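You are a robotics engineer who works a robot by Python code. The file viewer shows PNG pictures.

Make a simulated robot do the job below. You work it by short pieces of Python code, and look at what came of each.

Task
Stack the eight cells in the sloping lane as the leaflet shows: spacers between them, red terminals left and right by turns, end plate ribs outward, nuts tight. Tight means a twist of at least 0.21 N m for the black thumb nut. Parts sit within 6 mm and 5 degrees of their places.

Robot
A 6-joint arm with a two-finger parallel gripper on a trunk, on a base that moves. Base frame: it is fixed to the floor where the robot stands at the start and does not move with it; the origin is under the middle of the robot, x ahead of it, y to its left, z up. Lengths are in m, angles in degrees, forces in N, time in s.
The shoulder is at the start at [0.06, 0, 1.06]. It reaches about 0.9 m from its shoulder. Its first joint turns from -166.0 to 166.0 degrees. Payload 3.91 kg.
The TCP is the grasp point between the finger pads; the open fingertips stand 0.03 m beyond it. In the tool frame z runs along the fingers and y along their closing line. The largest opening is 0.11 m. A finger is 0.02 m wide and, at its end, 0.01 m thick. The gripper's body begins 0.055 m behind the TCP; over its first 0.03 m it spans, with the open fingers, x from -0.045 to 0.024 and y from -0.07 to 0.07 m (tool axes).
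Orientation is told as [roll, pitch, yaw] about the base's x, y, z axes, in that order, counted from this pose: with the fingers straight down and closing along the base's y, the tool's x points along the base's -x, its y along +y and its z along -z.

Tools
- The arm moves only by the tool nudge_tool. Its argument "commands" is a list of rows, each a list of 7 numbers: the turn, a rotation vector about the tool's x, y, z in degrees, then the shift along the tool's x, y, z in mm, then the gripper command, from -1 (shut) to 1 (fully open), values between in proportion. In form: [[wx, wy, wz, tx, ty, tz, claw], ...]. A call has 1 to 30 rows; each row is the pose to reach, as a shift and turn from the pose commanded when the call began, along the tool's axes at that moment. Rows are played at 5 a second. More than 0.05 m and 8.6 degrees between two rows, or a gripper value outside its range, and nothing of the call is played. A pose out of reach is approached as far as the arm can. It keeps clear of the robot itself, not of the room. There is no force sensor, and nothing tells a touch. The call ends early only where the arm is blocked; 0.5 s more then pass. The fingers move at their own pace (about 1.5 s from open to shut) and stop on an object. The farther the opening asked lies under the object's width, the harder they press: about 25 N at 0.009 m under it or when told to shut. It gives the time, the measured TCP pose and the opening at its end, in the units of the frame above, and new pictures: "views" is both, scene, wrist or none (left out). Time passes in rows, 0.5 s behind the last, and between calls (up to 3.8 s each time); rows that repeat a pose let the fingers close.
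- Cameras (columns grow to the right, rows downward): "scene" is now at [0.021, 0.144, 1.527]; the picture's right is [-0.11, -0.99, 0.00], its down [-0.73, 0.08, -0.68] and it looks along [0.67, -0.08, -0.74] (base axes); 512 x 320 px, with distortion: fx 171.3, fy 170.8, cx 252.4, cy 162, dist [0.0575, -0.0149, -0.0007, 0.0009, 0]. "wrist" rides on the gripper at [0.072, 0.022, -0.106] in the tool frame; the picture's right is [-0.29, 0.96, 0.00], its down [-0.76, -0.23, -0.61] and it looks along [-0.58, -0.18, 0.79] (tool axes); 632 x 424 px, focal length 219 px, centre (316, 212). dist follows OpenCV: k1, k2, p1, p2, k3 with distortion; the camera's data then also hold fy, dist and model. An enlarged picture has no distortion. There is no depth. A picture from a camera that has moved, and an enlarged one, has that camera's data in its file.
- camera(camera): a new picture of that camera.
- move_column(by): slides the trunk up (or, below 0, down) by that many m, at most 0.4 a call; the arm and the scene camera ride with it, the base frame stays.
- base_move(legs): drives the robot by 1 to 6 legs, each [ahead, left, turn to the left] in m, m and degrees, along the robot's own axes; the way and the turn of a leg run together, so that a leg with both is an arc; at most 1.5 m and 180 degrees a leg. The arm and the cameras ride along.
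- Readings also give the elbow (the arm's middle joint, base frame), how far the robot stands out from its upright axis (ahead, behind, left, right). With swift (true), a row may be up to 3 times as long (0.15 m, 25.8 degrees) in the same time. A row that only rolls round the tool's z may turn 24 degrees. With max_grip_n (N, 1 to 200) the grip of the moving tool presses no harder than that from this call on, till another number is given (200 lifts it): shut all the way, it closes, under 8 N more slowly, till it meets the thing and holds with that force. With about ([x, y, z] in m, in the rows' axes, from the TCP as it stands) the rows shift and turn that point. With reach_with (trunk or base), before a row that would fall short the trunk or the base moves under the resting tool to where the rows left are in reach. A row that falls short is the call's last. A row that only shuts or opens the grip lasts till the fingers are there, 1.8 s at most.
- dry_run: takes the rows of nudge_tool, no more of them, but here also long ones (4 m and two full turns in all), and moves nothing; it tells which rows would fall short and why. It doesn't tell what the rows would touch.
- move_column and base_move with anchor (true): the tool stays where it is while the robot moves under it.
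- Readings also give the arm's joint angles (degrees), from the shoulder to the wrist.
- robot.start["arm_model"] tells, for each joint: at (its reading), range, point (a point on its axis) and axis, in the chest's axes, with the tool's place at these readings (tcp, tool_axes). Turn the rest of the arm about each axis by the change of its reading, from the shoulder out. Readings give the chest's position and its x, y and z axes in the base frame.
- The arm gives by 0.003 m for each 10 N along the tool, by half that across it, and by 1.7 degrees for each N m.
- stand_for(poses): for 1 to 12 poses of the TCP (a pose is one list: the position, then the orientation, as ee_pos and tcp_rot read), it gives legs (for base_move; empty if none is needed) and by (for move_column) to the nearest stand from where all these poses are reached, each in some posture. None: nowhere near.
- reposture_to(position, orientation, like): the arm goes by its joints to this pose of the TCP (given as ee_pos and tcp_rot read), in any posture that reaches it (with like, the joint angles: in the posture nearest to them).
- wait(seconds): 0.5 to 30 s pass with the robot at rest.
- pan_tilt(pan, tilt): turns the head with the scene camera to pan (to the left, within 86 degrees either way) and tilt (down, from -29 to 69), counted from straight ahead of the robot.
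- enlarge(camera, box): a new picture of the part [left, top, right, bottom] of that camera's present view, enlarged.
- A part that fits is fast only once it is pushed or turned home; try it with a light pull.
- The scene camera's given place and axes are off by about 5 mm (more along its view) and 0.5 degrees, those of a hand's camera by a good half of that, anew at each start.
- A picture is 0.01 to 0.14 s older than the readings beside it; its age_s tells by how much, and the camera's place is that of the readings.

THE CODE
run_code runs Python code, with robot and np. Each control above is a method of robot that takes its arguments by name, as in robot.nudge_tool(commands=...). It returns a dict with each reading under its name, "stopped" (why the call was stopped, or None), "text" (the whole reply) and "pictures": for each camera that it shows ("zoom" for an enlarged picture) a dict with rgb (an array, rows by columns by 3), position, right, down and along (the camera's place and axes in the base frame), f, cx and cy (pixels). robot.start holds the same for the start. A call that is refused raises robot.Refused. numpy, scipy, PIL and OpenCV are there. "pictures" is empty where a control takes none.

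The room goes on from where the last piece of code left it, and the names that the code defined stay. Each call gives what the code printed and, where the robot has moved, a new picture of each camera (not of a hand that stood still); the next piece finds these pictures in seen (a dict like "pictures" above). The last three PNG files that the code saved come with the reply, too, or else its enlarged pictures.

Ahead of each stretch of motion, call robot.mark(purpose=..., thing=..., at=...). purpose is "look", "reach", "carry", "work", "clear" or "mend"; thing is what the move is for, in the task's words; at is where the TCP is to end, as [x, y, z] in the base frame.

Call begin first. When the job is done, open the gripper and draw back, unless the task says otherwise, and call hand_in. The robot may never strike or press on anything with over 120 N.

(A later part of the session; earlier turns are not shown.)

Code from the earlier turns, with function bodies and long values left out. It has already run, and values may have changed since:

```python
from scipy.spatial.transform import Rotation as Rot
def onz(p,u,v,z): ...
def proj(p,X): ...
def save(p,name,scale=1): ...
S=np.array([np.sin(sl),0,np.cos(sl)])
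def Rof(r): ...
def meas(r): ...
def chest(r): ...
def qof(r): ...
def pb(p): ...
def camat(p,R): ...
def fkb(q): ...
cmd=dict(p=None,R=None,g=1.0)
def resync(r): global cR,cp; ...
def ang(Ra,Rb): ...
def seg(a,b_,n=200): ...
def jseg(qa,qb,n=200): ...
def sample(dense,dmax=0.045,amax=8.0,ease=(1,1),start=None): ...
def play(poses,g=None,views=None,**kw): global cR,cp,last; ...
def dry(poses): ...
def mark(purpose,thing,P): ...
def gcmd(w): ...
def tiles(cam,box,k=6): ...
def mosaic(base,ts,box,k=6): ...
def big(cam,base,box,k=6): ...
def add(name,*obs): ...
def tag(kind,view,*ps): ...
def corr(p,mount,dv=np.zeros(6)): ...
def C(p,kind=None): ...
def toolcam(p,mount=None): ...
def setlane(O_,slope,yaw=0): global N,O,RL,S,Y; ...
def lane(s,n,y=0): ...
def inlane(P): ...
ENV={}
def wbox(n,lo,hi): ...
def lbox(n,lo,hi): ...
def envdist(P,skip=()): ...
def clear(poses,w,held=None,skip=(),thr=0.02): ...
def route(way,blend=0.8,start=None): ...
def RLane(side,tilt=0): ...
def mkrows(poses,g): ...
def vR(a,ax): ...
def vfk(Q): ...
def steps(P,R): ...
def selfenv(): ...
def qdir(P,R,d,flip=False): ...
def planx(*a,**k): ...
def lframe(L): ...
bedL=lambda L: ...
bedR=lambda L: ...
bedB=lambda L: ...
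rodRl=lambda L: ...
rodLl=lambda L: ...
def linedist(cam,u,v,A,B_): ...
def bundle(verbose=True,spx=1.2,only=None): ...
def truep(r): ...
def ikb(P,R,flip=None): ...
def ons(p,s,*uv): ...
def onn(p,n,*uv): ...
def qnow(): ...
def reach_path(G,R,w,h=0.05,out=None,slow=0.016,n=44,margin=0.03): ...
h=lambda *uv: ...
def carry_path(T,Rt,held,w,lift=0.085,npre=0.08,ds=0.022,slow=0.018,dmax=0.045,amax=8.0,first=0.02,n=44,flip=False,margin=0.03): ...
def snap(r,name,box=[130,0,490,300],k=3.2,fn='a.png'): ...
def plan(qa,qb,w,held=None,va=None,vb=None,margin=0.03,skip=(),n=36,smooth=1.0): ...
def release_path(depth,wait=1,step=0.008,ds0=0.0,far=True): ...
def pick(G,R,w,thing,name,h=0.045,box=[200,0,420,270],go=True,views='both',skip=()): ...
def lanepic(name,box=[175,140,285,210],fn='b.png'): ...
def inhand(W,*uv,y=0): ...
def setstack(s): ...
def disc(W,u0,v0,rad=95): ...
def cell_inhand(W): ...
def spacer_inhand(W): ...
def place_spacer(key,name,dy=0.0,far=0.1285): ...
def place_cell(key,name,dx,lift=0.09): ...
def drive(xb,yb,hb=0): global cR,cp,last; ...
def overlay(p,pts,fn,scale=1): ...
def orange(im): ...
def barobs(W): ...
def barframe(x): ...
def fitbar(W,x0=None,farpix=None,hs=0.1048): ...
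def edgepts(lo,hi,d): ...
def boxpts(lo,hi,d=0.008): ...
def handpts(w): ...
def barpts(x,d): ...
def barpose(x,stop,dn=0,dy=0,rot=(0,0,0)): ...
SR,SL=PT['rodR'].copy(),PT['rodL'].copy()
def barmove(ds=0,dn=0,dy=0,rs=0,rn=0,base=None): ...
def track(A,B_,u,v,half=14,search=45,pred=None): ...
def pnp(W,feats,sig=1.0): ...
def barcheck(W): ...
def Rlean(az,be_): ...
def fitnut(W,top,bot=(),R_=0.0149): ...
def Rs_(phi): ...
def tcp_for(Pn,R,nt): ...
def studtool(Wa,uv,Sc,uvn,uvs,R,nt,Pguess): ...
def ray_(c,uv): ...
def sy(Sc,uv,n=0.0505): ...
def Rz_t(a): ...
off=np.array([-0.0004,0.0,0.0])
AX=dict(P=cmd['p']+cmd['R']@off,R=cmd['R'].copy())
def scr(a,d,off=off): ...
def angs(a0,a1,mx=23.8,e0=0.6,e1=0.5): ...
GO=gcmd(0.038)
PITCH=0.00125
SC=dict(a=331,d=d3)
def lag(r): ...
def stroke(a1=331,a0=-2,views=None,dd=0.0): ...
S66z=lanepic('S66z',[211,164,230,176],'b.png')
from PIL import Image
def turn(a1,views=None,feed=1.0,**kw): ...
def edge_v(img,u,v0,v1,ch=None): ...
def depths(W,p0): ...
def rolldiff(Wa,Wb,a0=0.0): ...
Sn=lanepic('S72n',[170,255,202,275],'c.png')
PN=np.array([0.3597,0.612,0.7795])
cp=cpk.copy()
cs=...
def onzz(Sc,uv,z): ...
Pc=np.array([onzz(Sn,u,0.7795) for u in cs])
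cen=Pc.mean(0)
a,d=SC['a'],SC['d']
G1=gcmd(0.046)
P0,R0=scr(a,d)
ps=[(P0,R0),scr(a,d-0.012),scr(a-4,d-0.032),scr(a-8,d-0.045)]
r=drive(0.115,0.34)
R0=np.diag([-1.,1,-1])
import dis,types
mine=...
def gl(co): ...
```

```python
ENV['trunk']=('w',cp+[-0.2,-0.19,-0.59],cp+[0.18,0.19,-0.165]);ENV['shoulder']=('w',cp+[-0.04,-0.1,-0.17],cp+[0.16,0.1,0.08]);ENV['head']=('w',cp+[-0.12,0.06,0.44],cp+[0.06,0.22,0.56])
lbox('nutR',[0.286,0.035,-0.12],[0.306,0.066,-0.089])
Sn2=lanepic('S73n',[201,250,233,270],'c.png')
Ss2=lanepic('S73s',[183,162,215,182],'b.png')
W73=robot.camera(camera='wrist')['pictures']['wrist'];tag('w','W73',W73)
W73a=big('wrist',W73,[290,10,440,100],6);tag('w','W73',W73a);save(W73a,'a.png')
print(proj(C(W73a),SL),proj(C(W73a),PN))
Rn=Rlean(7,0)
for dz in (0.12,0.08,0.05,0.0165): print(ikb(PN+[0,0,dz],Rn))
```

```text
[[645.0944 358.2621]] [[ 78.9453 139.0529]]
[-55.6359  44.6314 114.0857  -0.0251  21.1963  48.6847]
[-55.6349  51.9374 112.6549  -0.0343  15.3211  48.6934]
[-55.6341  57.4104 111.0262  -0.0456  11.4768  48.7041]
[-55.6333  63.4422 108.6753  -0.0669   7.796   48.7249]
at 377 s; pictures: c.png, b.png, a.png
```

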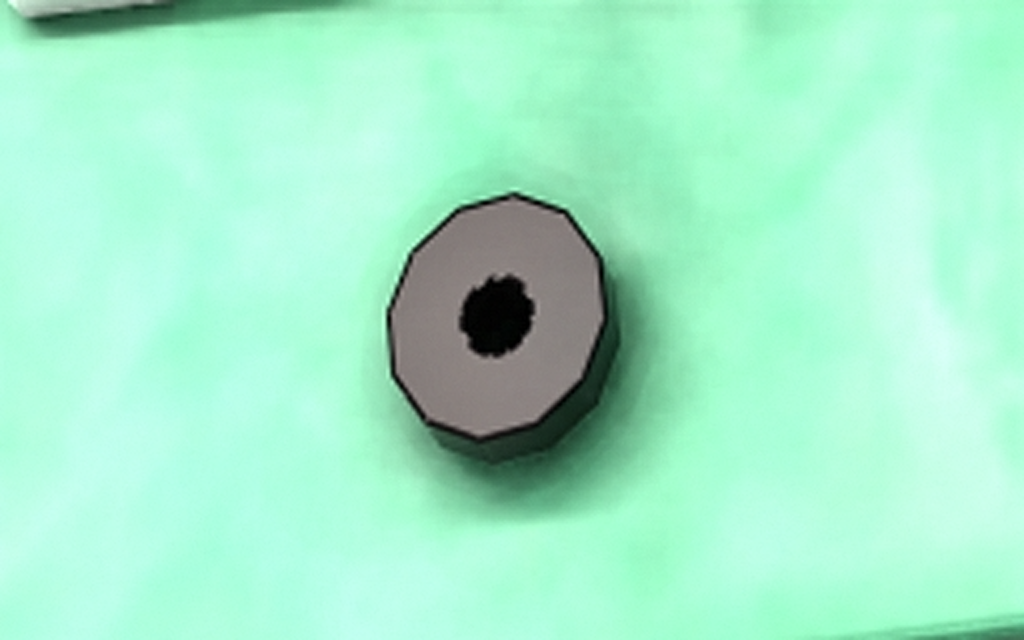

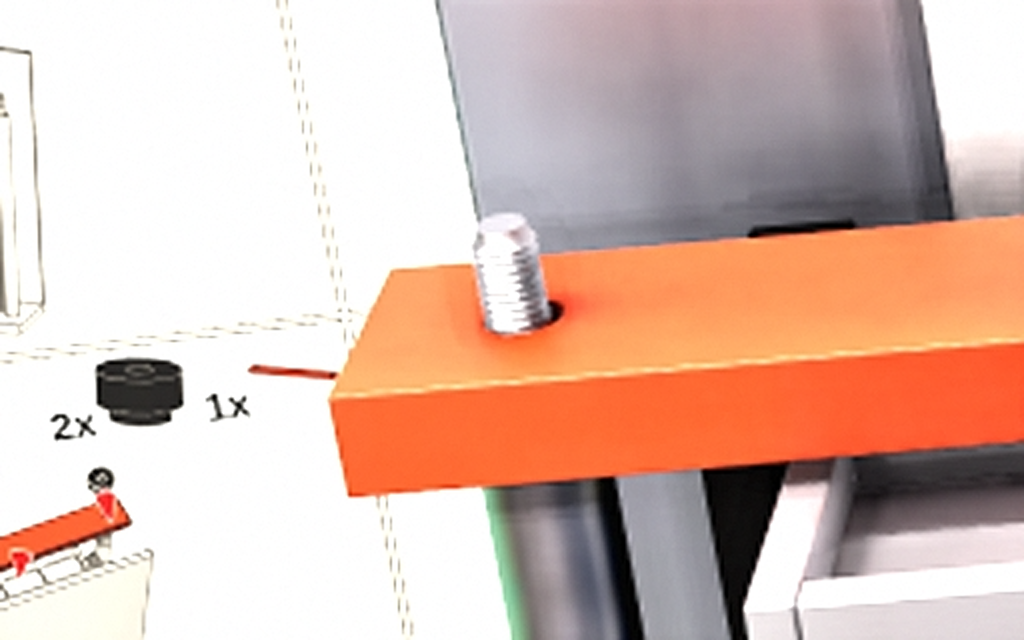

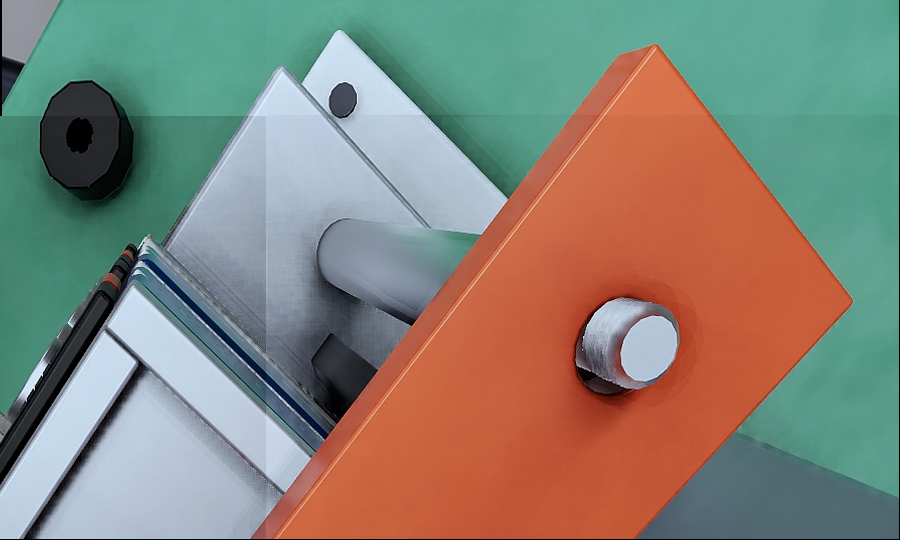

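```python
cs=[(514,194),(568,212),(602,258),(606,321),(583,382),(537,423),(479,439),(426,421),(393,376),(389,313),(412,253),(457,209)]
Pc=np.array([onzz(Sn2,u,0.7795) for u in cs]);cen=Pc.mean(0)
print(cen,np.linalg.norm(Pc-cen,axis=1).mean(),(np.degrees(np.arctan2(Pc[:,1]-cen[1],Pc[:,0]-cen[0]))%30).mean().round(1))
def tri2(obs):
    A_=np.zeros((3,3));b_=np.zeros(3)
    for c_,uv in obs:
        o_,d_=ray_(c_,np.ravel(uv));M=np.eye(3)-np.outer(d_,d_);A_+=M;b_+=M@o_
    return np.linalg.solve(A_,b_)
SLn=tri2([(C(W73a),(648,348)),(C(Ss2),h((504,221)))]);print('SL',SLn,inlane(SLn)*1000,SL)
print('nut',tri2([(C(W73a),(80,135)),(C(Sn2),h((497,316)))]))
print('tip',sy(Ss2,(504,221)),'foot',sy(Ss2,(517,321)),'bar corner',sy(Ss2,(331,398),0.068),sy(Ss2,(392,270),0.033))
PN=np.array([cen[0],cen[1],0.7795])
Pg=PN+[0,0,0.016];Phv=Pg+[0,0,0.04]
qa=ikb(cmd['p'],cmd['R']);qb=ikb(Phv,Rn)
dense=planx(qa,qb,0.046,None,vb=qdir(Phv,Rn,np.array([0,0,-1.])),margin=0.028)
ps=sample(dense)
print(len(ps),clear(ps,0.046,None,thr=0.04));print(dry(ps))
for p,R in ps: print(p.round(3),(inlane(p)*1000).round(0),ikb(p,R).round(0))
print(clear(seg((Phv,Rn),(Pg,Rn),3),0.046,None,thr=0.04) if False else '')
```

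```text
[0.359  0.6127 0.7795] 0.014766457583342892 22.0
SL [0.5956 0.638  1.1103] [300.2101  51.5937 104.9486] [0.5958 0.6376 1.1084]
nut [0.3591 0.6129 0.779 ]
tip [299.72  50.5  104.98] foot [286.22  50.5  105.66] bar corner [286.44  68.   124.24] [286.39  33.   124.14]
12 {'fing:bed': (np.float64(34.5), 0), 'fing:rodL': (np.float64(34.2), 2), 'fing:studL': (np.float64(36.4), 2), 'fing:bar': (np.float64(33.5), 2), 'fing:stack': (np.float64(35.0), 3), 'fing:termL': (np.float64(31.9), 3), 'body:termL': (np.float64(30.4), 11), 'body:tabs': (np.float64(19.6), 11), 'fing:nut1': (np.float64(26.1), 11), 'body:stack': (np.float64(33.5), 11)}
every row is in reach
[0.601 0.57  1.175] [361.  73.  37.] [-24.  42.  56.  10. 101.  58.]
[0.563 0.593 1.176] [347. 108.  59.] [-28.  35.  66.  12.  92.  57.]
[0.527 0.612 1.159] [317. 134.  79.] [-32.  30.  76.  12.  82.  57.]
[0.498 0.625 1.128] [276. 148.  92.] [-37.  28.  84.  10.  72.  58.]
[0.474 0.634 1.091] [233. 155. 100.] [-41.  28.  91.   7.  62.  59.]
[0.45  0.637 1.053] [188. 161. 103.] [-45.  29.  97.   4.  53.  59.]
[0.425 0.636 1.016] [144. 169. 102.] [-49.  31. 103.   1.  45.  58.]
[0.399 0.63  0.98 ] [101. 178.  96.] [-52.  34. 108.  -1.  37.  57.]
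[0.376 0.621 0.942] [ 57. 183.  87.] [-55.  38. 112.  -1.  29.  54.]
[0.362 0.614 0.9  ] [ 13. 179.  80.] [-56.  45. 114.  -1.  21.  50.]
[0.359 0.613 0.856] [-29. 163.  78.] [-56.  53. 112.  -0.  15.  49.]
[0.359 0.613 0.835] [-47. 155.  78.] [-56.  56. 111.  -0.  12.  49.]
at 377 s; pictures: scene, wrist
```

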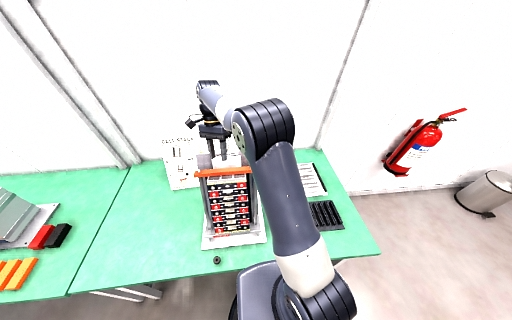

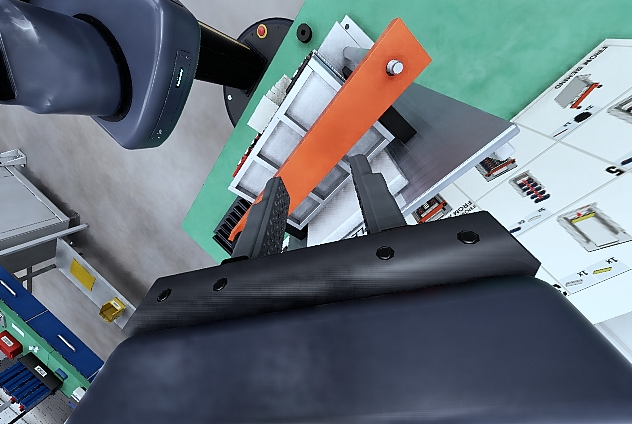

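```python
cmk=dict(cmd)
for az in (-23,7,37):
    Rt=Rlean(az,0);cmd['p'],cmd['R']=Pg+[0,0,0.08],Rt
    print(az,clear([(Pg+[0,0,0.04],Rt),(Pg,Rt)],0.046,None,thr=0.04,skip=('nut1',)))
cmd.update(cmk)
f_,bd=handpts(0.046); print(bd.min(0),bd.max(0))
```

```text
-23 {'body:trunk': (np.float64(36.6), 0), 'body:termL': (np.float64(27.4), 1), 'body:shelf': (np.float64(6.9), 1), 'body:stack': (np.float64(24.7), 1), 'fing:lanebase': (np.float64(26.9), 1), 'fing:bench': (np.float64(3.5), 1)}
7 {'body:tabs': (np.float64(19.7), 0), 'body:stack': (np.float64(21.0), 1), 'body:termL': (np.float64(25.0), 1), 'fing:lanebase': (np.float64(35.0), 1), 'fing:bench': (np.float64(3.5), 1), 'body:shelf': (np.float64(19.2), 1)}
37 {'body:trunk': (np.float64(17.2), 0), 'body:stack': (np.float64(0.5), 1), 'body:termL': (np.float64(1.2), 1), 'body:tabs': (np.float64(27.1), 0), 'fing:shelf': (np.float64(39.3), 0), 'fing:lanebase': (np.float64(21.1), 1), 'body:shelf': (np.float64(-0.7), 1), 'fing:bench': (np.float64(3.5), 1)}
[-0.045 -0.064 -0.25 ] [ 0.11   0.064 -0.055]
at 377 s; pictures: none, as the robot has not moved
```

```python
Pg=PN+[-0.0003,-0.0003,0.0168];Phv=Pg+[0,0,0.045]
qb=ikb(Phv,Rn)
dense=planx(qa,qb,0.046,None,vb=qdir(Phv,Rn,np.array([0,0,-1.])),margin=0.028)
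ps=sample(dense,dmax=0.04,ease=(1,0))+[(Pg+[0,0,dz],Rn) for dz in (0.022,0.008,0.001,0.0)]
print(len(ps),clear(ps,0.046,None,thr=0.03));print(dry(ps))
mark('reach','thumb nut',Pg)
r=play(ps+[ps[-1],ps[-1]],[G1]*len(ps)+[-1,-1],views='both');r74=r
W74a=snap(r,'W74',[260,130,390,260],6)
```

```text
17 {'fing:termL': (np.float64(28.2), 3), 'fing:stack': (np.float64(29.9), 3), 'body:termL': (np.float64(25.3), 14), 'body:tabs': (np.float64(19.9), 14), 'fing:nut1': (np.float64(6.2), 14), 'body:stack': (np.float64(20.9), 15), 'fing:bench': (np.float64(4.3), 16), 'body:shelf': (np.float64(19.8), 16)}
every row is in reach
t 381.8 pos [0.3566 0.6116 0.7989] err mm [-2.2 -0.8  2.6] deg [0.2 0.5 0.1] w 0.0281 q [-55.9  63.1 108.9   1.8   8.4  47.1] cz 1.151
at 382 s; pictures: scene, wrist, a.png
```

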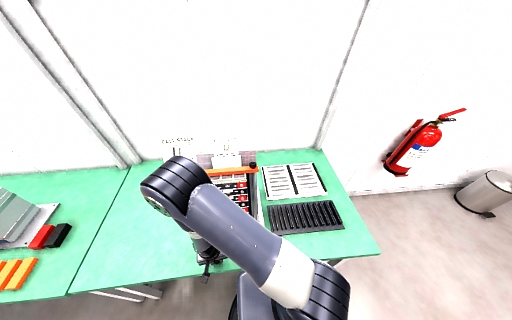

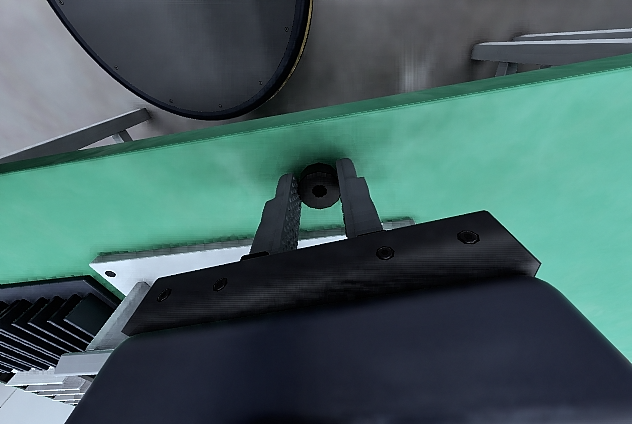

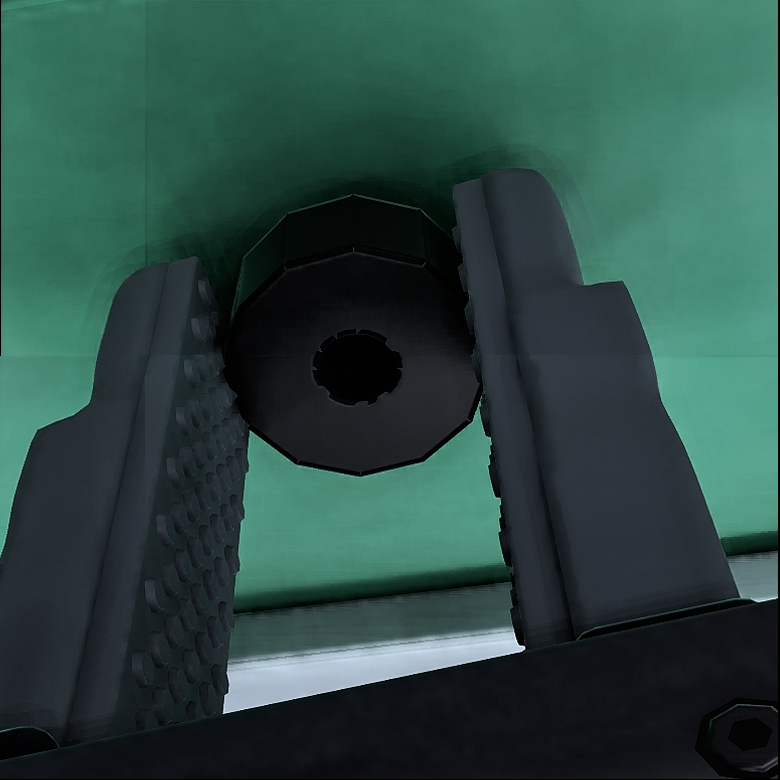

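```python
y1=fitnut(W74a,[(0,355,248),(1,428,262),(4,472,420),(5,424,461),(6,361,475),(7,296,464),(10,238,309),(11,285,265)],[(0,353,195),(1,421,210),(-1,287,213),(-2,243,257)])
nt1=np.array([y1[0],y1[1],y1[2]+0.0185])
SLn=lane(0.2997,0.0512,0.1050);print(SLn)
cmd['p'],cmd['R']
for phi in (-100,-105,-108): print(phi,ikb(tcp_for(SLn+S*0.037,Rs_(phi),nt1),Rs_(phi)))
held=(np.array([-0.018,-0.015,0.017]),np.array([0.013,0.015,0.038]))
ENV.pop('nut1',None)
PH1=-105.5;Rh=Rs_(PH1);Ph=tcp_for(SLn+S*0.036,Rh,nt1)
Pl=Pg+[0,0,0.045]
qa=ikb(Pl,Rn);qb=ikb(Ph,Rh)
dense=seg((Pg,Rn),(Pl,Rn),20)+planx(qa,qb,0.029,held,va=qdir(Pl,Rn,np.array([0,0,1.])),margin=0.028)
ps=sample(dense,amax=8.3,dmax=0.035)
print(len(ps),clear(ps,0.029,held,thr=0.035));print(dry(ps[:30]))
for p,R in ps: print(p.round(3),(inlane(p+R@nt1)*1000).round(0),ikb(p,R).round(0))
```

```text
nut top mm [-3.16  0.35 19.23] phase 15.1 tilt [ 0.42 -0.25] res 3.1
[0.5958 0.638  1.1097]
-100 [ -29.0066   54.4022   34.3767   12.5165  111.9938 -158.1145]
-105 [ -29.0316   54.4145   34.348    12.5273  112.0045 -163.0843]
-108 [ -29.0467   54.4195   34.3344   12.5337  112.0096 -166.0664]
26 {'fing:bench': (np.float64(10.7), 0), 'body:shelf': (np.float64(22.4), 0), 'body:stack': (np.float64(21.1), 0), 'body:termL': (np.float64(25.3), 0), 'body:tabs': (np.float64(19.9), 1), 'held:lanebase': (np.float64(29.6), 0), 'held:bench': (np.float64(2.7), 0), 'held:rodL': (np.float64(30.7), 23), 'held:studL': (np.float64(30.5), 23)}
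every row is in reach
[0.359 0.612 0.815] [-99. 129.  79.] [-56.  60. 110.   0.  10.  49.]
[0.359 0.613 0.85 ] [-67. 143.  79.] [-56.  54. 112.   0.  14.  49.]
[0.361 0.616 0.885] [-34. 155.  83.] [-56.  48. 113.   0.  18.  45.]
[0.367 0.624 0.913] [ -6. 161.  93.] [-56.  43. 113.   1.  21.  36.]
[0.374 0.632 0.933] [ 15. 163. 102.] [-55.  40. 112.   1.  24.  27.]
[0.381 0.64  0.949] [ 33. 163. 111.] [-55.  38. 111.   2.  26.  18.]
[0.389 0.649 0.965] [ 50. 162. 121.] [-54.  36. 110.   3.  29.   8.]
[0.398 0.656 0.979] [ 67. 160. 129.] [-54.  35. 108.   4.  31.  -2.]
[0.408 0.664 0.994] [ 85. 158. 137.] [-53.  34. 105.   6.  34. -12.]
[0.419 0.67  1.009] [103. 156. 145.] [-51.  33. 103.   7.  38. -22.]
[0.43  0.676 1.025] [121. 153. 151.] [-50.  32. 100.   9.  42. -33.]
[0.442 0.68  1.042] [141. 151. 156.] [-48.  32.  96.  11.  47. -44.]
[0.454 0.683 1.061] [162. 150. 159.] [-46.  32.  93.  13.  52. -54.]
[0.466 0.685 1.08 ] [184. 148. 161.] [-44.  32.  88.  15.  59. -65.]
[0.479 0.684 1.099] [206. 147. 161.] [-42.  33.  84.  17.  65. -74.]
[0.492 0.682 1.118] [229. 146. 158.] [-40.  33.  79.  19.  72. -84.]
[0.505 0.678 1.136] [250. 143. 154.] [-37.  35.  74.  20.  78. -92.]
[0.519 0.673 1.152] [270. 139. 149.] [ -35.   36.   70.   21.   85. -101.]
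[0.533 0.667 1.165] [287. 133. 142.] [ -34.   38.   65.   21.   90. -109.]
[0.548 0.661 1.174] [302. 124. 135.] [ -32.   40.   60.   20.   95. -118.]
[0.563 0.656 1.18 ] [313. 114. 128.] [ -31.   43.   55.   20.   99. -126.]
[0.578 0.651 1.183] [322. 101. 122.] [ -31.   45.   50.   18.  103. -134.]
[0.593 0.647 1.183] [328.  88. 117.] [ -30.   48.   46.   17.  106. -143.]
[0.608 0.644 1.181] [332.  73. 112.] [ -30.   50.   41.   15.  108. -151.]
[0.622 0.64  1.178] [335.  58. 107.] [ -29.   53.   37.   13.  111. -160.]
[0.629 0.639 1.176] [336.  51. 105.] [ -29.   54.   35.   13.  112. -164.]
at 382 s; pictures: scene, wrist
```

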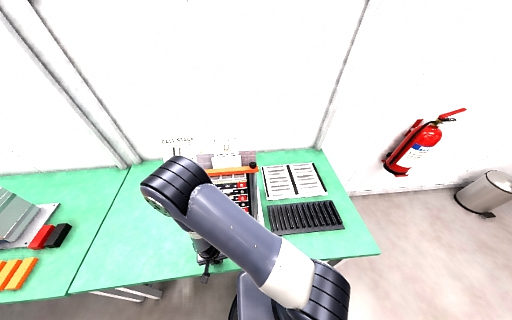

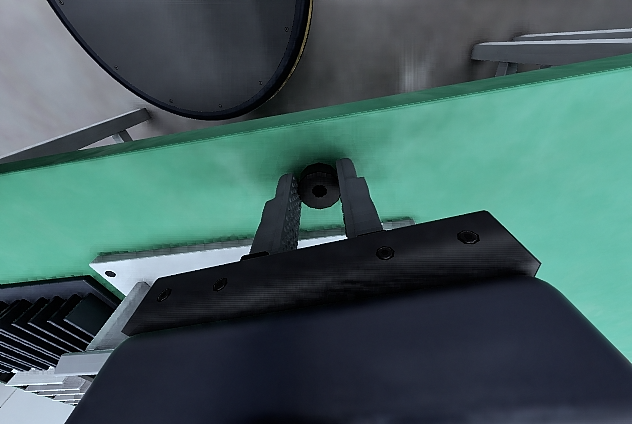

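```python
mark('carry','thumb nut',tcp_for(SLn-S*0.007,Rh,nt1))
r=play(ps,-1,views='both');r75=r
W75=r['pictures']['wrist']
W75a=snap(r,'W75',[260,100,390,230],6)
print(proj(C(W75a),SLn),proj(C(W75a),SR+S*0.006))
S75=lanepic('S75',[170,142,230,180])
```

```text
t 387.5 pos [0.6299 0.6391 1.176 ] err mm [1.3 0.1 0.2] deg [ 0.06 -0.17 -0.26] w 0.0281 q [ -28.9   54.3   34.3   12.5  112.3 -163.9] cz 1.149
[[356.2347 339.0504]] [[1866.2501  327.7182]]
at 387 s; pictures: scene, wrist, a.png, b.png
```

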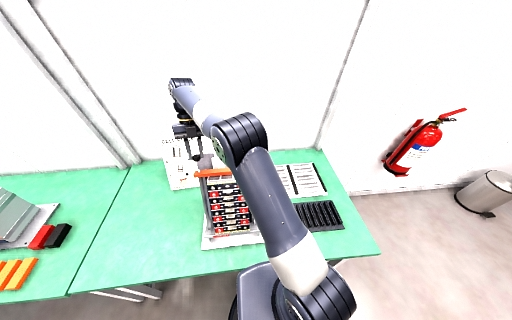

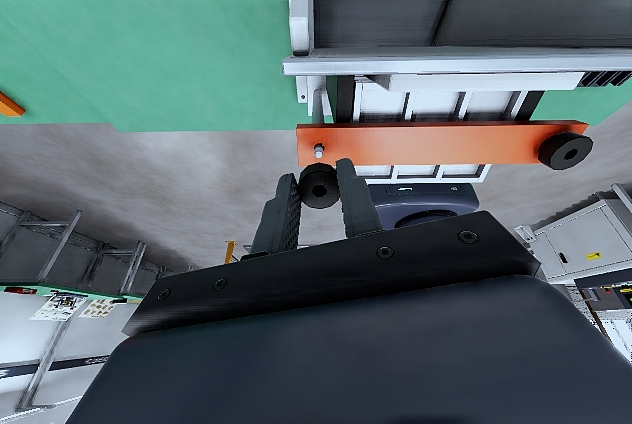

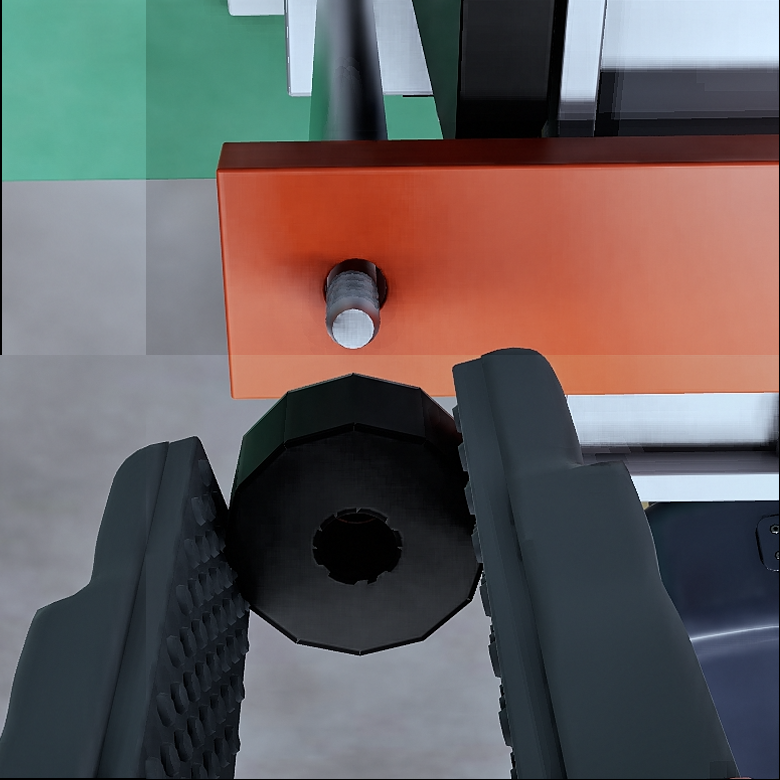

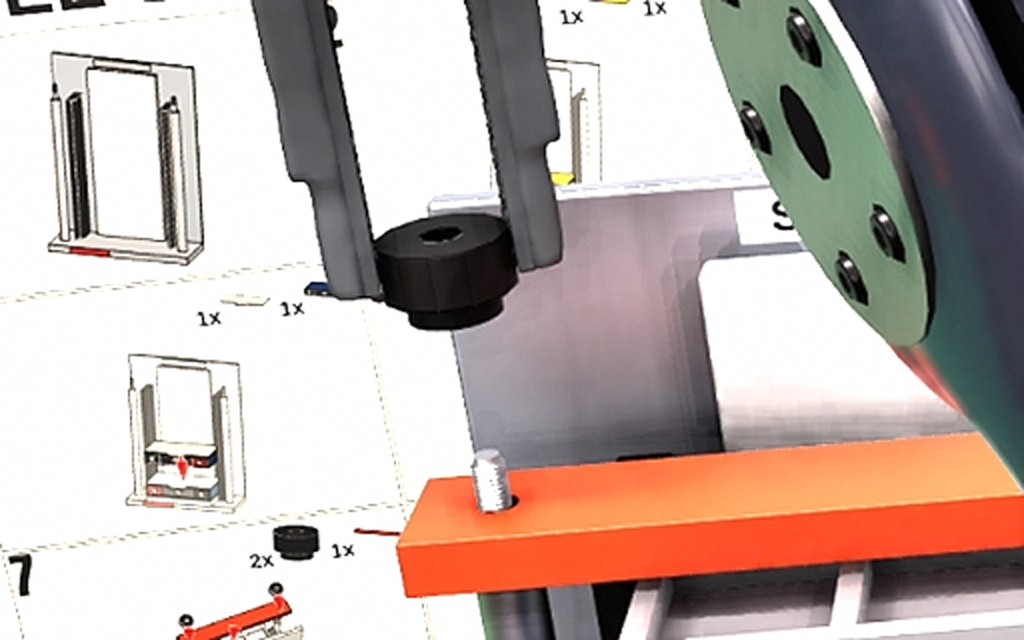

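```python
y2=fitnut(W75a,[(0,355,427),(1,428,441),(4,472,600),(5,424,641),(6,361,655),(7,296,644),(10,238,489),(11,285,445)],[(0,353,374),(1,421,389),(-1,287,392),(-2,243,436)])
st=studtool(W75a,np.array([353,329.]),S75,(441,234),(486,454),cmd['R'],y2[:3],cmd['p'])
p2,R2=fkb(qof(r75));print(np.degrees(Rot.from_matrix(cmd['R'].T@R2).as_rotvec()).round(2),(p2-cmd['p'])*1000)
print('tip',sy(S75,(486,454)),'nut top',sy(S75,(441,234)))
W75b=big('wrist',W75,[520,115,610,180],6);tag('w','W75',W75b)
im=W75b['rgb'].astype(float);Image.fromarray((255*(im/255)**0.55).astype(np.uint8)).resize((1080,780),Image.BICUBIC).save('a.png')
```

```text
nut top mm [-2.93  0.42 18.91] phase 15.1 tilt [ 0.41 -0.17] res 2.6
stud in tool mm [-0.87  1.04 74.37] res [ 0.4 -0.1  0.4 -0.  -0.4  0.  -0.1  0.2  0. ] tcp off [-0.5  1.   0.2]
[-0.   -0.15 -0.22] [ 0.8595 -1.172   0.6313]
tip [299.57  50.5  105.5 ] nut top [354.13  50.5  106.29]
at 387 s; pictures: a.png
```

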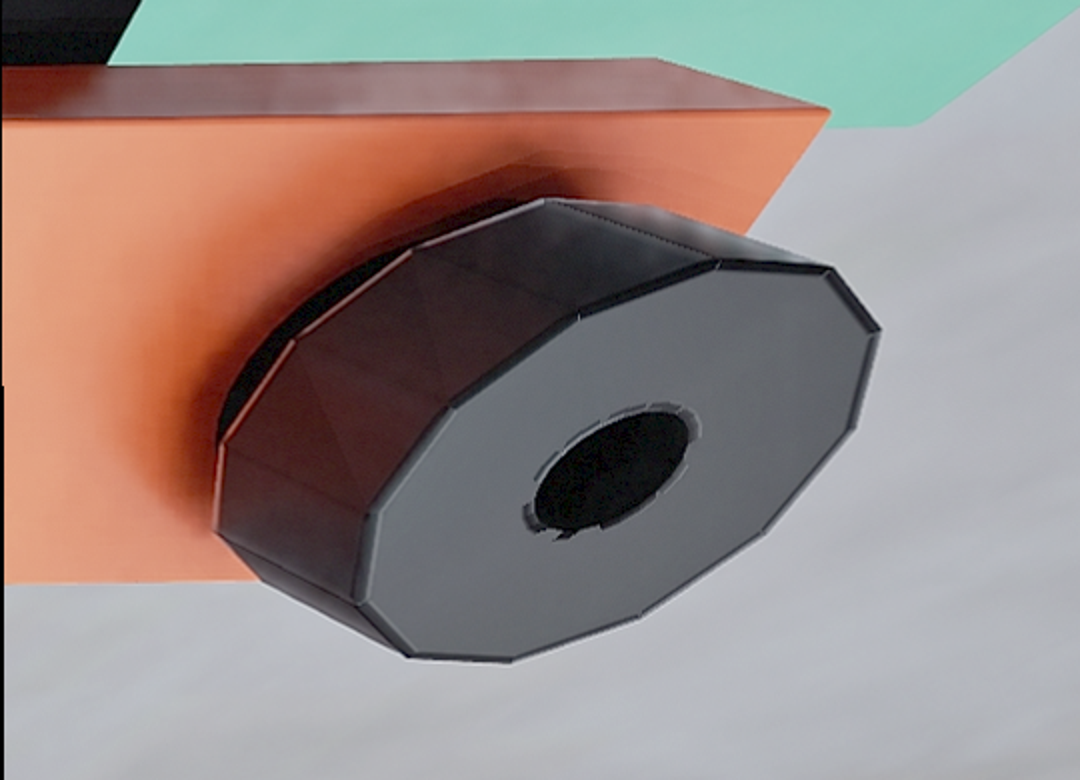

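```python
Rc=cmd['R']@Rot.from_rotvec(np.radians([-0.03,0.16,0])).as_matrix()
Ptip=cmd['p']+cmd['R']@np.array([0.0019,0.0005,0.0553-0.0185])
ps=[(Ptip+S*d_,Rc) for d_ in (0.026,0.014,0.006,0.002,-0.0005,-0.003,-0.006,-0.008)]
r=play(ps,-1,views='both');r76=r
W76a=snap(r,'W76',[260,100,390,230],6)
S76=lanepic('S76',[176,154,224,184])
p2,R2=fkb(qof(r));print('along S meas/fk',1000*(meas(r)[0]-cmd['p'])@S,1000*(p2-cmd['p'])@S)
```

```text
t 389.2 pos [0.6127 0.6392 1.1345] err mm [0.6 0.1 0.4] deg [-0.03 -0.3  -0.08] w 0.0277 q [ -29.7   52.6   44.4   12.1  103.9 -164.9] cz 1.149
along S meas/fk 0.6322313539623241 2.083098662865135
at 389 s; pictures: scene, wrist, a.png, b.png
```

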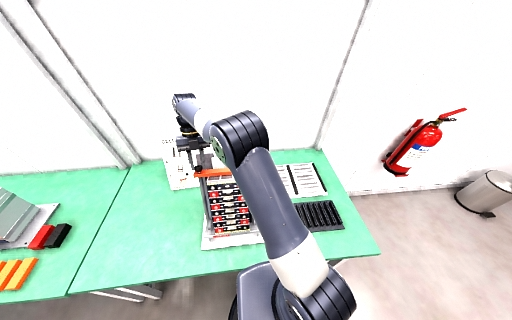

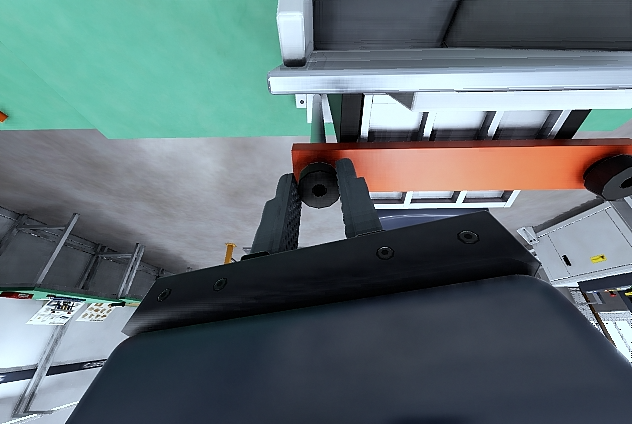

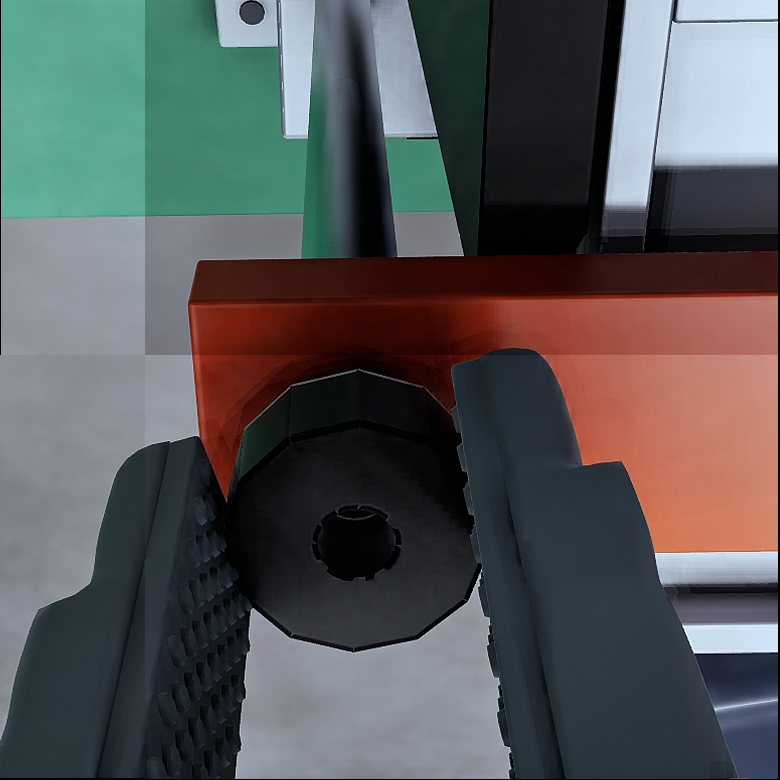

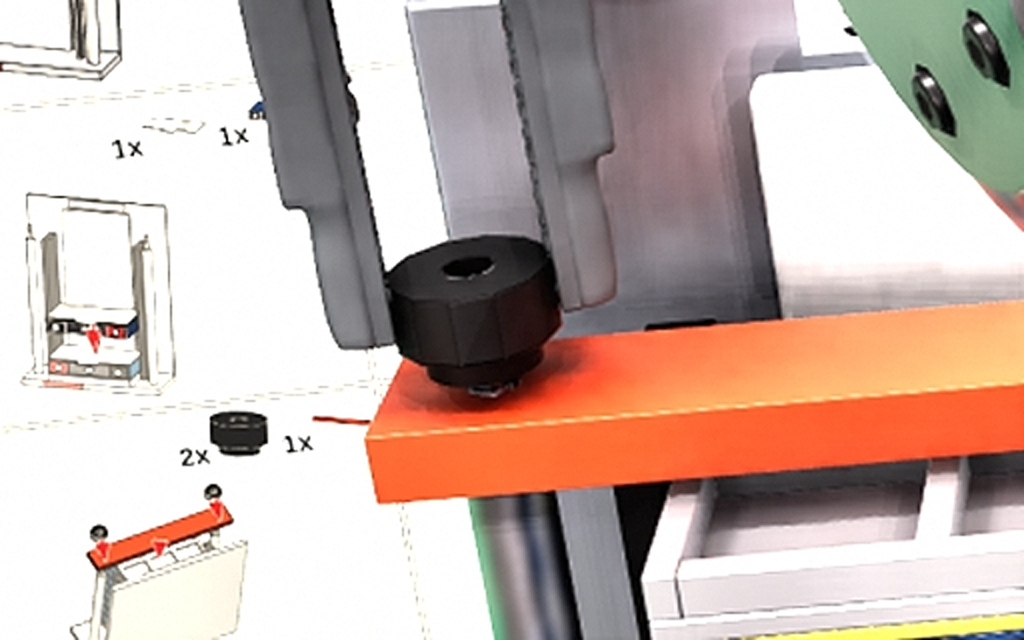

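```python
y3=fitnut(W76a,[(0,359,421),(1,431,438),(4,468,600),(5,417,639),(6,354,651),(7,290,637),(10,238,481),(11,290,438)],[(0,358,370),(1,425,387),(-1,291,386),(-2,245,430)])
print('nut top',sy(S76,(468,266)))
off[:]=[y3[0],0,0]
AX.update(P=cmd['p']+cmd['R']@off,R=cmd['R'].copy())
A=angs(0,331,e0=0.7,e1=0.6)
ps=[scr(a,0.0003*min(1,a/40)+PITCH*a/360) for a in A]
print(len(ps),dry(ps),clear(ps,0.04,None,thr=0.02,skip=('studL','rodL')))
mark('work','thumb nut',ps[-1][0])
try:
    r=play(ps,-1,views='both')
except robot.Refused as e_:
    print('refused',e_);r=play(ps,-1,views='both',swift=True)
SC.update(a=331,d=0.0003+PITCH*331/360)
r77=r;print(lag(r));W77a=snap(r,'W77',[260,100,390,230],6);S77=lanepic('S77',[176,154,224,184])
p2,R2=fkb(qof(r));print('along S meas/fk',1000*(meas(r)[0]-cmd['p'])@S,1000*(p2-cmd['p'])@S)
```

```text
nut top mm [-2.69  0.33 19.53] phase 17.4 tilt [ 0.36 -0.66] res 1.5
nut top [310.53  50.5  105.55]
15 every row is in reach {'fing:bar': (np.float64(11.1), 14)}
t 392.7 pos [0.6114 0.6391 1.1338] err mm [ 0.5 -1.2  0.8] deg [ 0.3  -0.48  0.11] w 0.027 q [-29.9  52.6  44.6  12.2 103.8 166.5] cz 1.149
[0.11, 0.1]
along S meas/fk 0.9048937948017035 1.781583753142828
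at 393 s; pictures: scene, wrist, a.png, b.png
```

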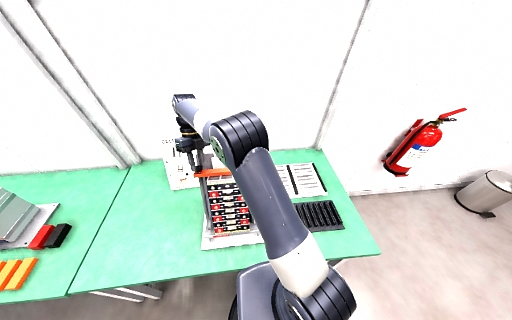

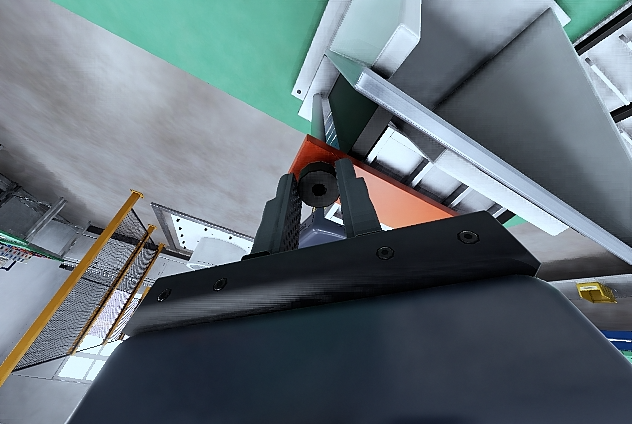

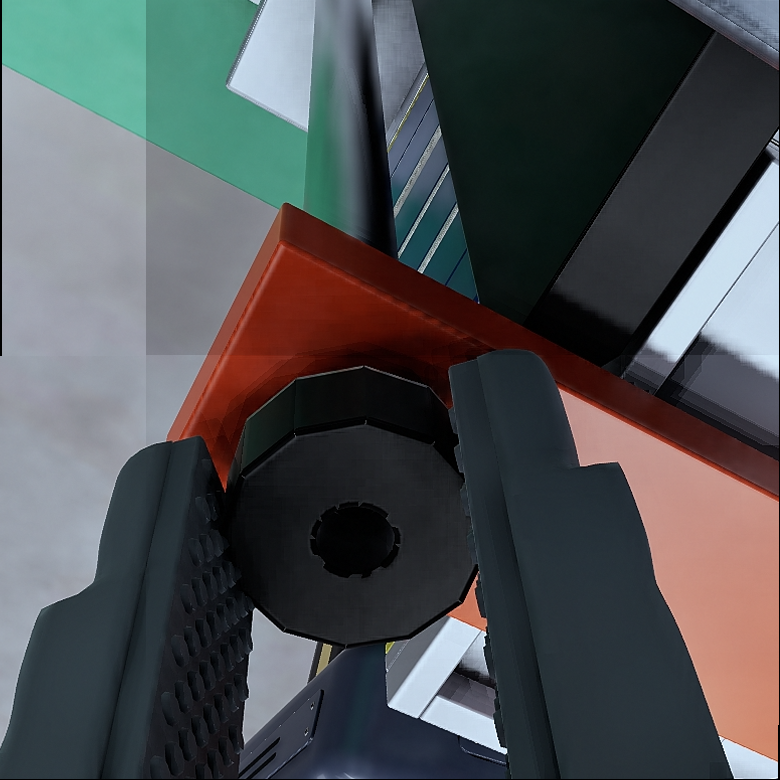

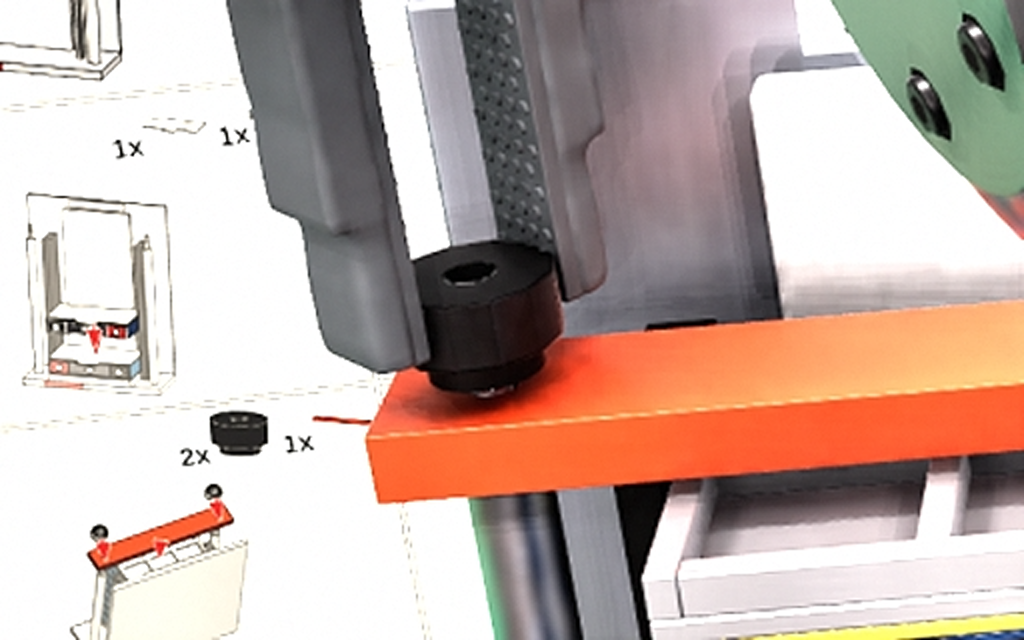

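```python
y4=fitnut(W77a,[(0,365,421),(1,435,440),(4,463,601),(5,411,638),(6,345,647),(7,283,630),(10,243,471),(11,296,433)],[(0,364,366),(1,431,386),(-1,297,378),(-2,248,420)])
print('nut top',sy(S77,(470,272)))
def stroke(a1=331,a0=1,views=None,dd=0.0,newoff=None):
    a,d=SC['a'],SC['d']
    first=(cmd['p'].copy(),cmd['R'].copy());o0=off.copy()
    A=angs(a,a0,e0=0.7,e1=0.6);fr=lambda x:(a-x)/(a-a0)
    o1=o0 if newoff is None else np.array(newoff,float)
    ps=[first]+[scr(x,d+dd*fr(x),o0+(o1-o0)*min(1,3*fr(x))) for x in A];d+=dd;off[:]=o1
    play(ps+[scr(a0,d)],[GO]*len(ps)+[-1])
    SC['a'],SC['d']=a0,d
    return turn(a1,views=views)
a0=331-(330-(np.degrees(y4[3])-15))
r=stroke(a0=a0,dd=0.0025,newoff=[0,0,0])
for i in range(2):
    if np.mean(lag(r))<-0.7: break
    r=stroke(views='both' if i==1 else None)
r78=r
if 'wrist' not in r['pictures']: r=robot.camera(camera='wrist')
W78a=snap(r,'W78',[260,100,390,230],6)
S78z=lanepic('S78z',[188,164,210,178],'b.png')
im=np.array(Image.open('b.png')).astype(float);Image.fromarray((255*(im/255)**0.55).astype(np.uint8)).save('b.png')
```

```text
nut top mm [-2.45  0.29 19.83] phase 20.5 tilt [-0.26  0.34] res 3.0
nut top [309.2   50.5  105.58]
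t 397.0 pos [0.6077 0.6371 1.133 ] err mm [-0.5 -1.3  1.5] deg [-0.28 -0.48  0.06] w 0.0279 q [ -29.8   52.2   45.8   12.1  103.2 -158.3] cz 1.149
t 400.4 pos [0.6072 0.637  1.1307] err mm [-0.6 -1.4  0.2] deg [ 0.04 -0.53 -0.07] w 0.0269 q [-29.9  52.1  46.2  12.1 103.  166.1] cz 1.15
   lag [-0.07, -0.06] along S -0.0 0.8
t 404.7 pos [0.6076 0.6381 1.1295] err mm [-0.1 -0.4 -1. ] deg [-0.08 -0.51 -0.23] w 0.0289 q [ -29.9   52.1   46.3   12.2  102.8 -164.1] cz 1.15
t 408.1 pos [0.6072 0.6379 1.13  ] err mm [-0.1 -0.6  0.6] deg [ 0.34 -0.15 -0.19] w 0.0289 q [-29.8  51.9  46.8  12.3 102.3 165.9] cz 1.15
   lag [-0.19, -0.11] along S 0.5 0.4
t 412.4 pos [0.6076 0.6381 1.1296] err mm [ 0.3 -0.3  0.2] deg [-0.12 -0.61 -0.31] w 0.0287 q [ -29.9   52.1   46.3   12.2  102.7 -164.1] cz 1.15
t 415.8 pos [0.6076 0.6372 1.1299] err mm [ 0.8 -1.2  1.5] deg [ 0.3  -0.29  0.05] w 0.0284 q [-29.9  51.9  46.9  12.3 102.2 166.1] cz 1.15
   lag [0.05, 0.01] along S 1.7 0.7
at 416 s; pictures: scene, wrist, a.png, b.png
```

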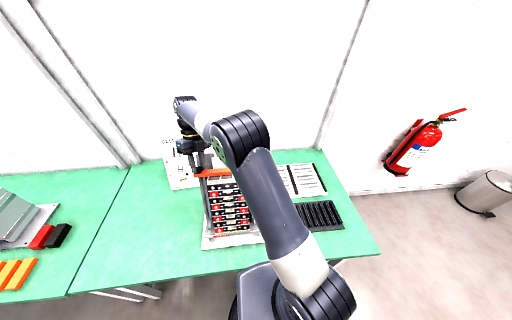

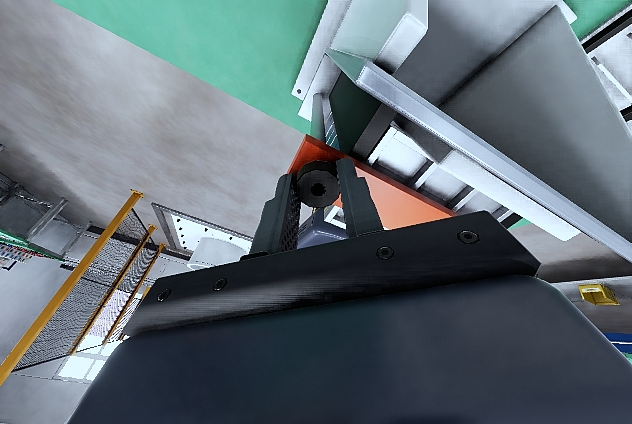

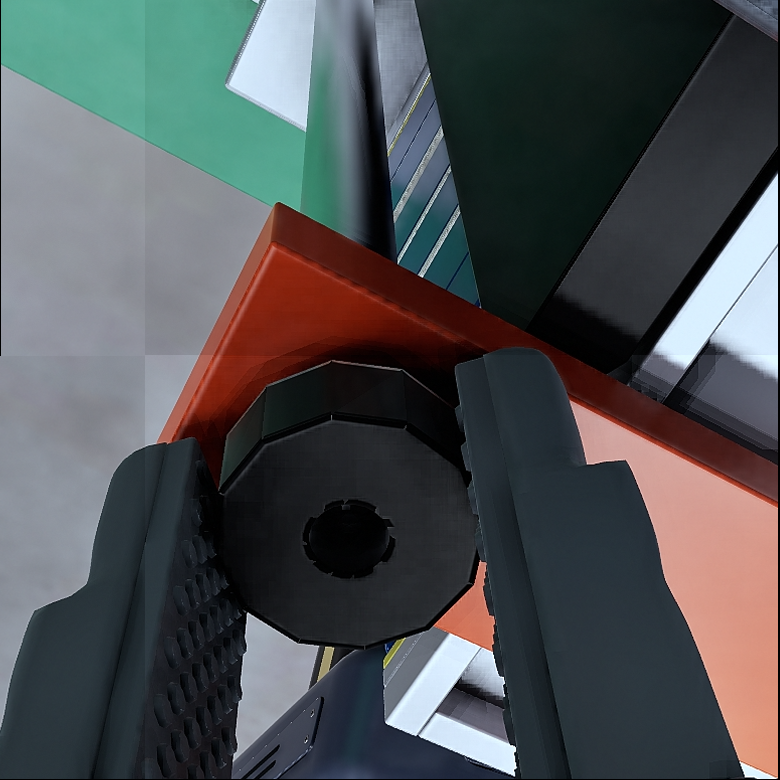

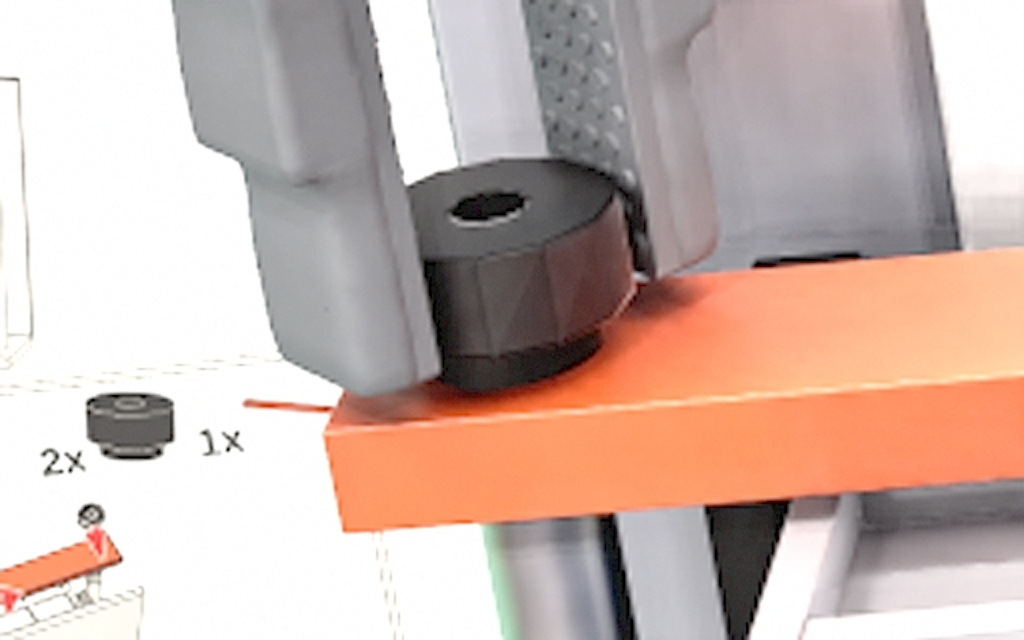

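```python
y5=fitnut(W78a,[(0,332,414),(1,406,422),(4,472,583),(5,426,628),(6,364,648),(7,298,641),(10,220,491),(11,263,438)],[(0,333,361),(1,403,370),(-1,267,386),(-2,227,434)])
print('nut top',sy(S78z,(488,207)))
print('bar',sy(S78z,(325,433),0.068),sy(S78z,(900,388),0.068),'back',sy(S78z,(900,257),0.033))
print('collar front',sy(S78z,(490,391),0.0605))
print('right nut before last stroke',sy(S66z,(492,191)),sy(S66z,(676,385),0.068),sy(S66z,(490,371),0.0605))
```

```text
nut top mm [-0.13  0.15 16.72] phase 9.6 tilt [ 0.1  -0.28] res 1.1
nut top [305.74  50.5  105.54]
bar [286.44  68.   124.24] [285.96  68.    57.98] back [286.76  33.    62.04]
collar front [286.45  60.5  106.69]
right nut before last stroke [ 305.65   50.5  -104.35] [ 286.48   68.   -124.91] [ 286.74   60.5  -102.59]
at 416 s; pictures: none, as the robot has not moved
```

```python
a,d=SC['a'],SC['d'];a0=a-275.4;dd=0.0008
A=angs(a,a0,e0=0.7,e1=0.6)
ps=[scr(a,d)]+[scr(x,d+dd*(a-x)/(a-a0)) for x in A];d+=dd
r=play(ps+[scr(a0,d)],[GO]*len(ps)+[-1])
A=list(angs(a0,a0+190,e0=0.7,e1=0.75))+[a0+202,a0+210,a0+215]
ps=[scr(x,d+PITCH*(x-a0)/360) for x in A]
r=play(ps,-1,views='wrist');r79=r;SC.update(a=A[-1],d=d+PITCH*215/360);print(lag(r))
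W79=r['pictures']['wrist'];W79a=snap(r,'W79',[260,100,390,230],6)
def holes(*Ws):
    out=np.concatenate([Wx['rgb'][450:630,260:440] for Wx in Ws],1).astype(float)
    out=np.concatenate([(lambda z:z/np.percentile(z,90))(Wx['rgb'][450:630,260:440].astype(float)) for Wx in Ws],1)
    Image.fromarray((255*np.clip(out*0.7,0,1)**0.7).astype(np.uint8)).resize((out.shape[1]*3,540),Image.BICUBIC).save('b.png')
holes(W78a,W79a)
```

```text
t 420.0 pos [0.6072 0.6369 1.1296] err mm [ 0.7 -1.5  1.9] deg [-0.61 -0.26 -0.24] w 0.0281 q [ -29.9   52.1   46.7   12.2  102.5 -109.5] cz 1.15
t 422.8 pos [0.6072 0.6365 1.1273] err mm [ 1.  -2.   0.3] deg [ 0.36  0.02 -0.71] w 0.0289 q [-29.9  51.9  47.1  12.2 102.  105. ] cz 1.15
[-0.71, -0.64]
at 423 s; pictures: scene, wrist, a.png, b.png
```

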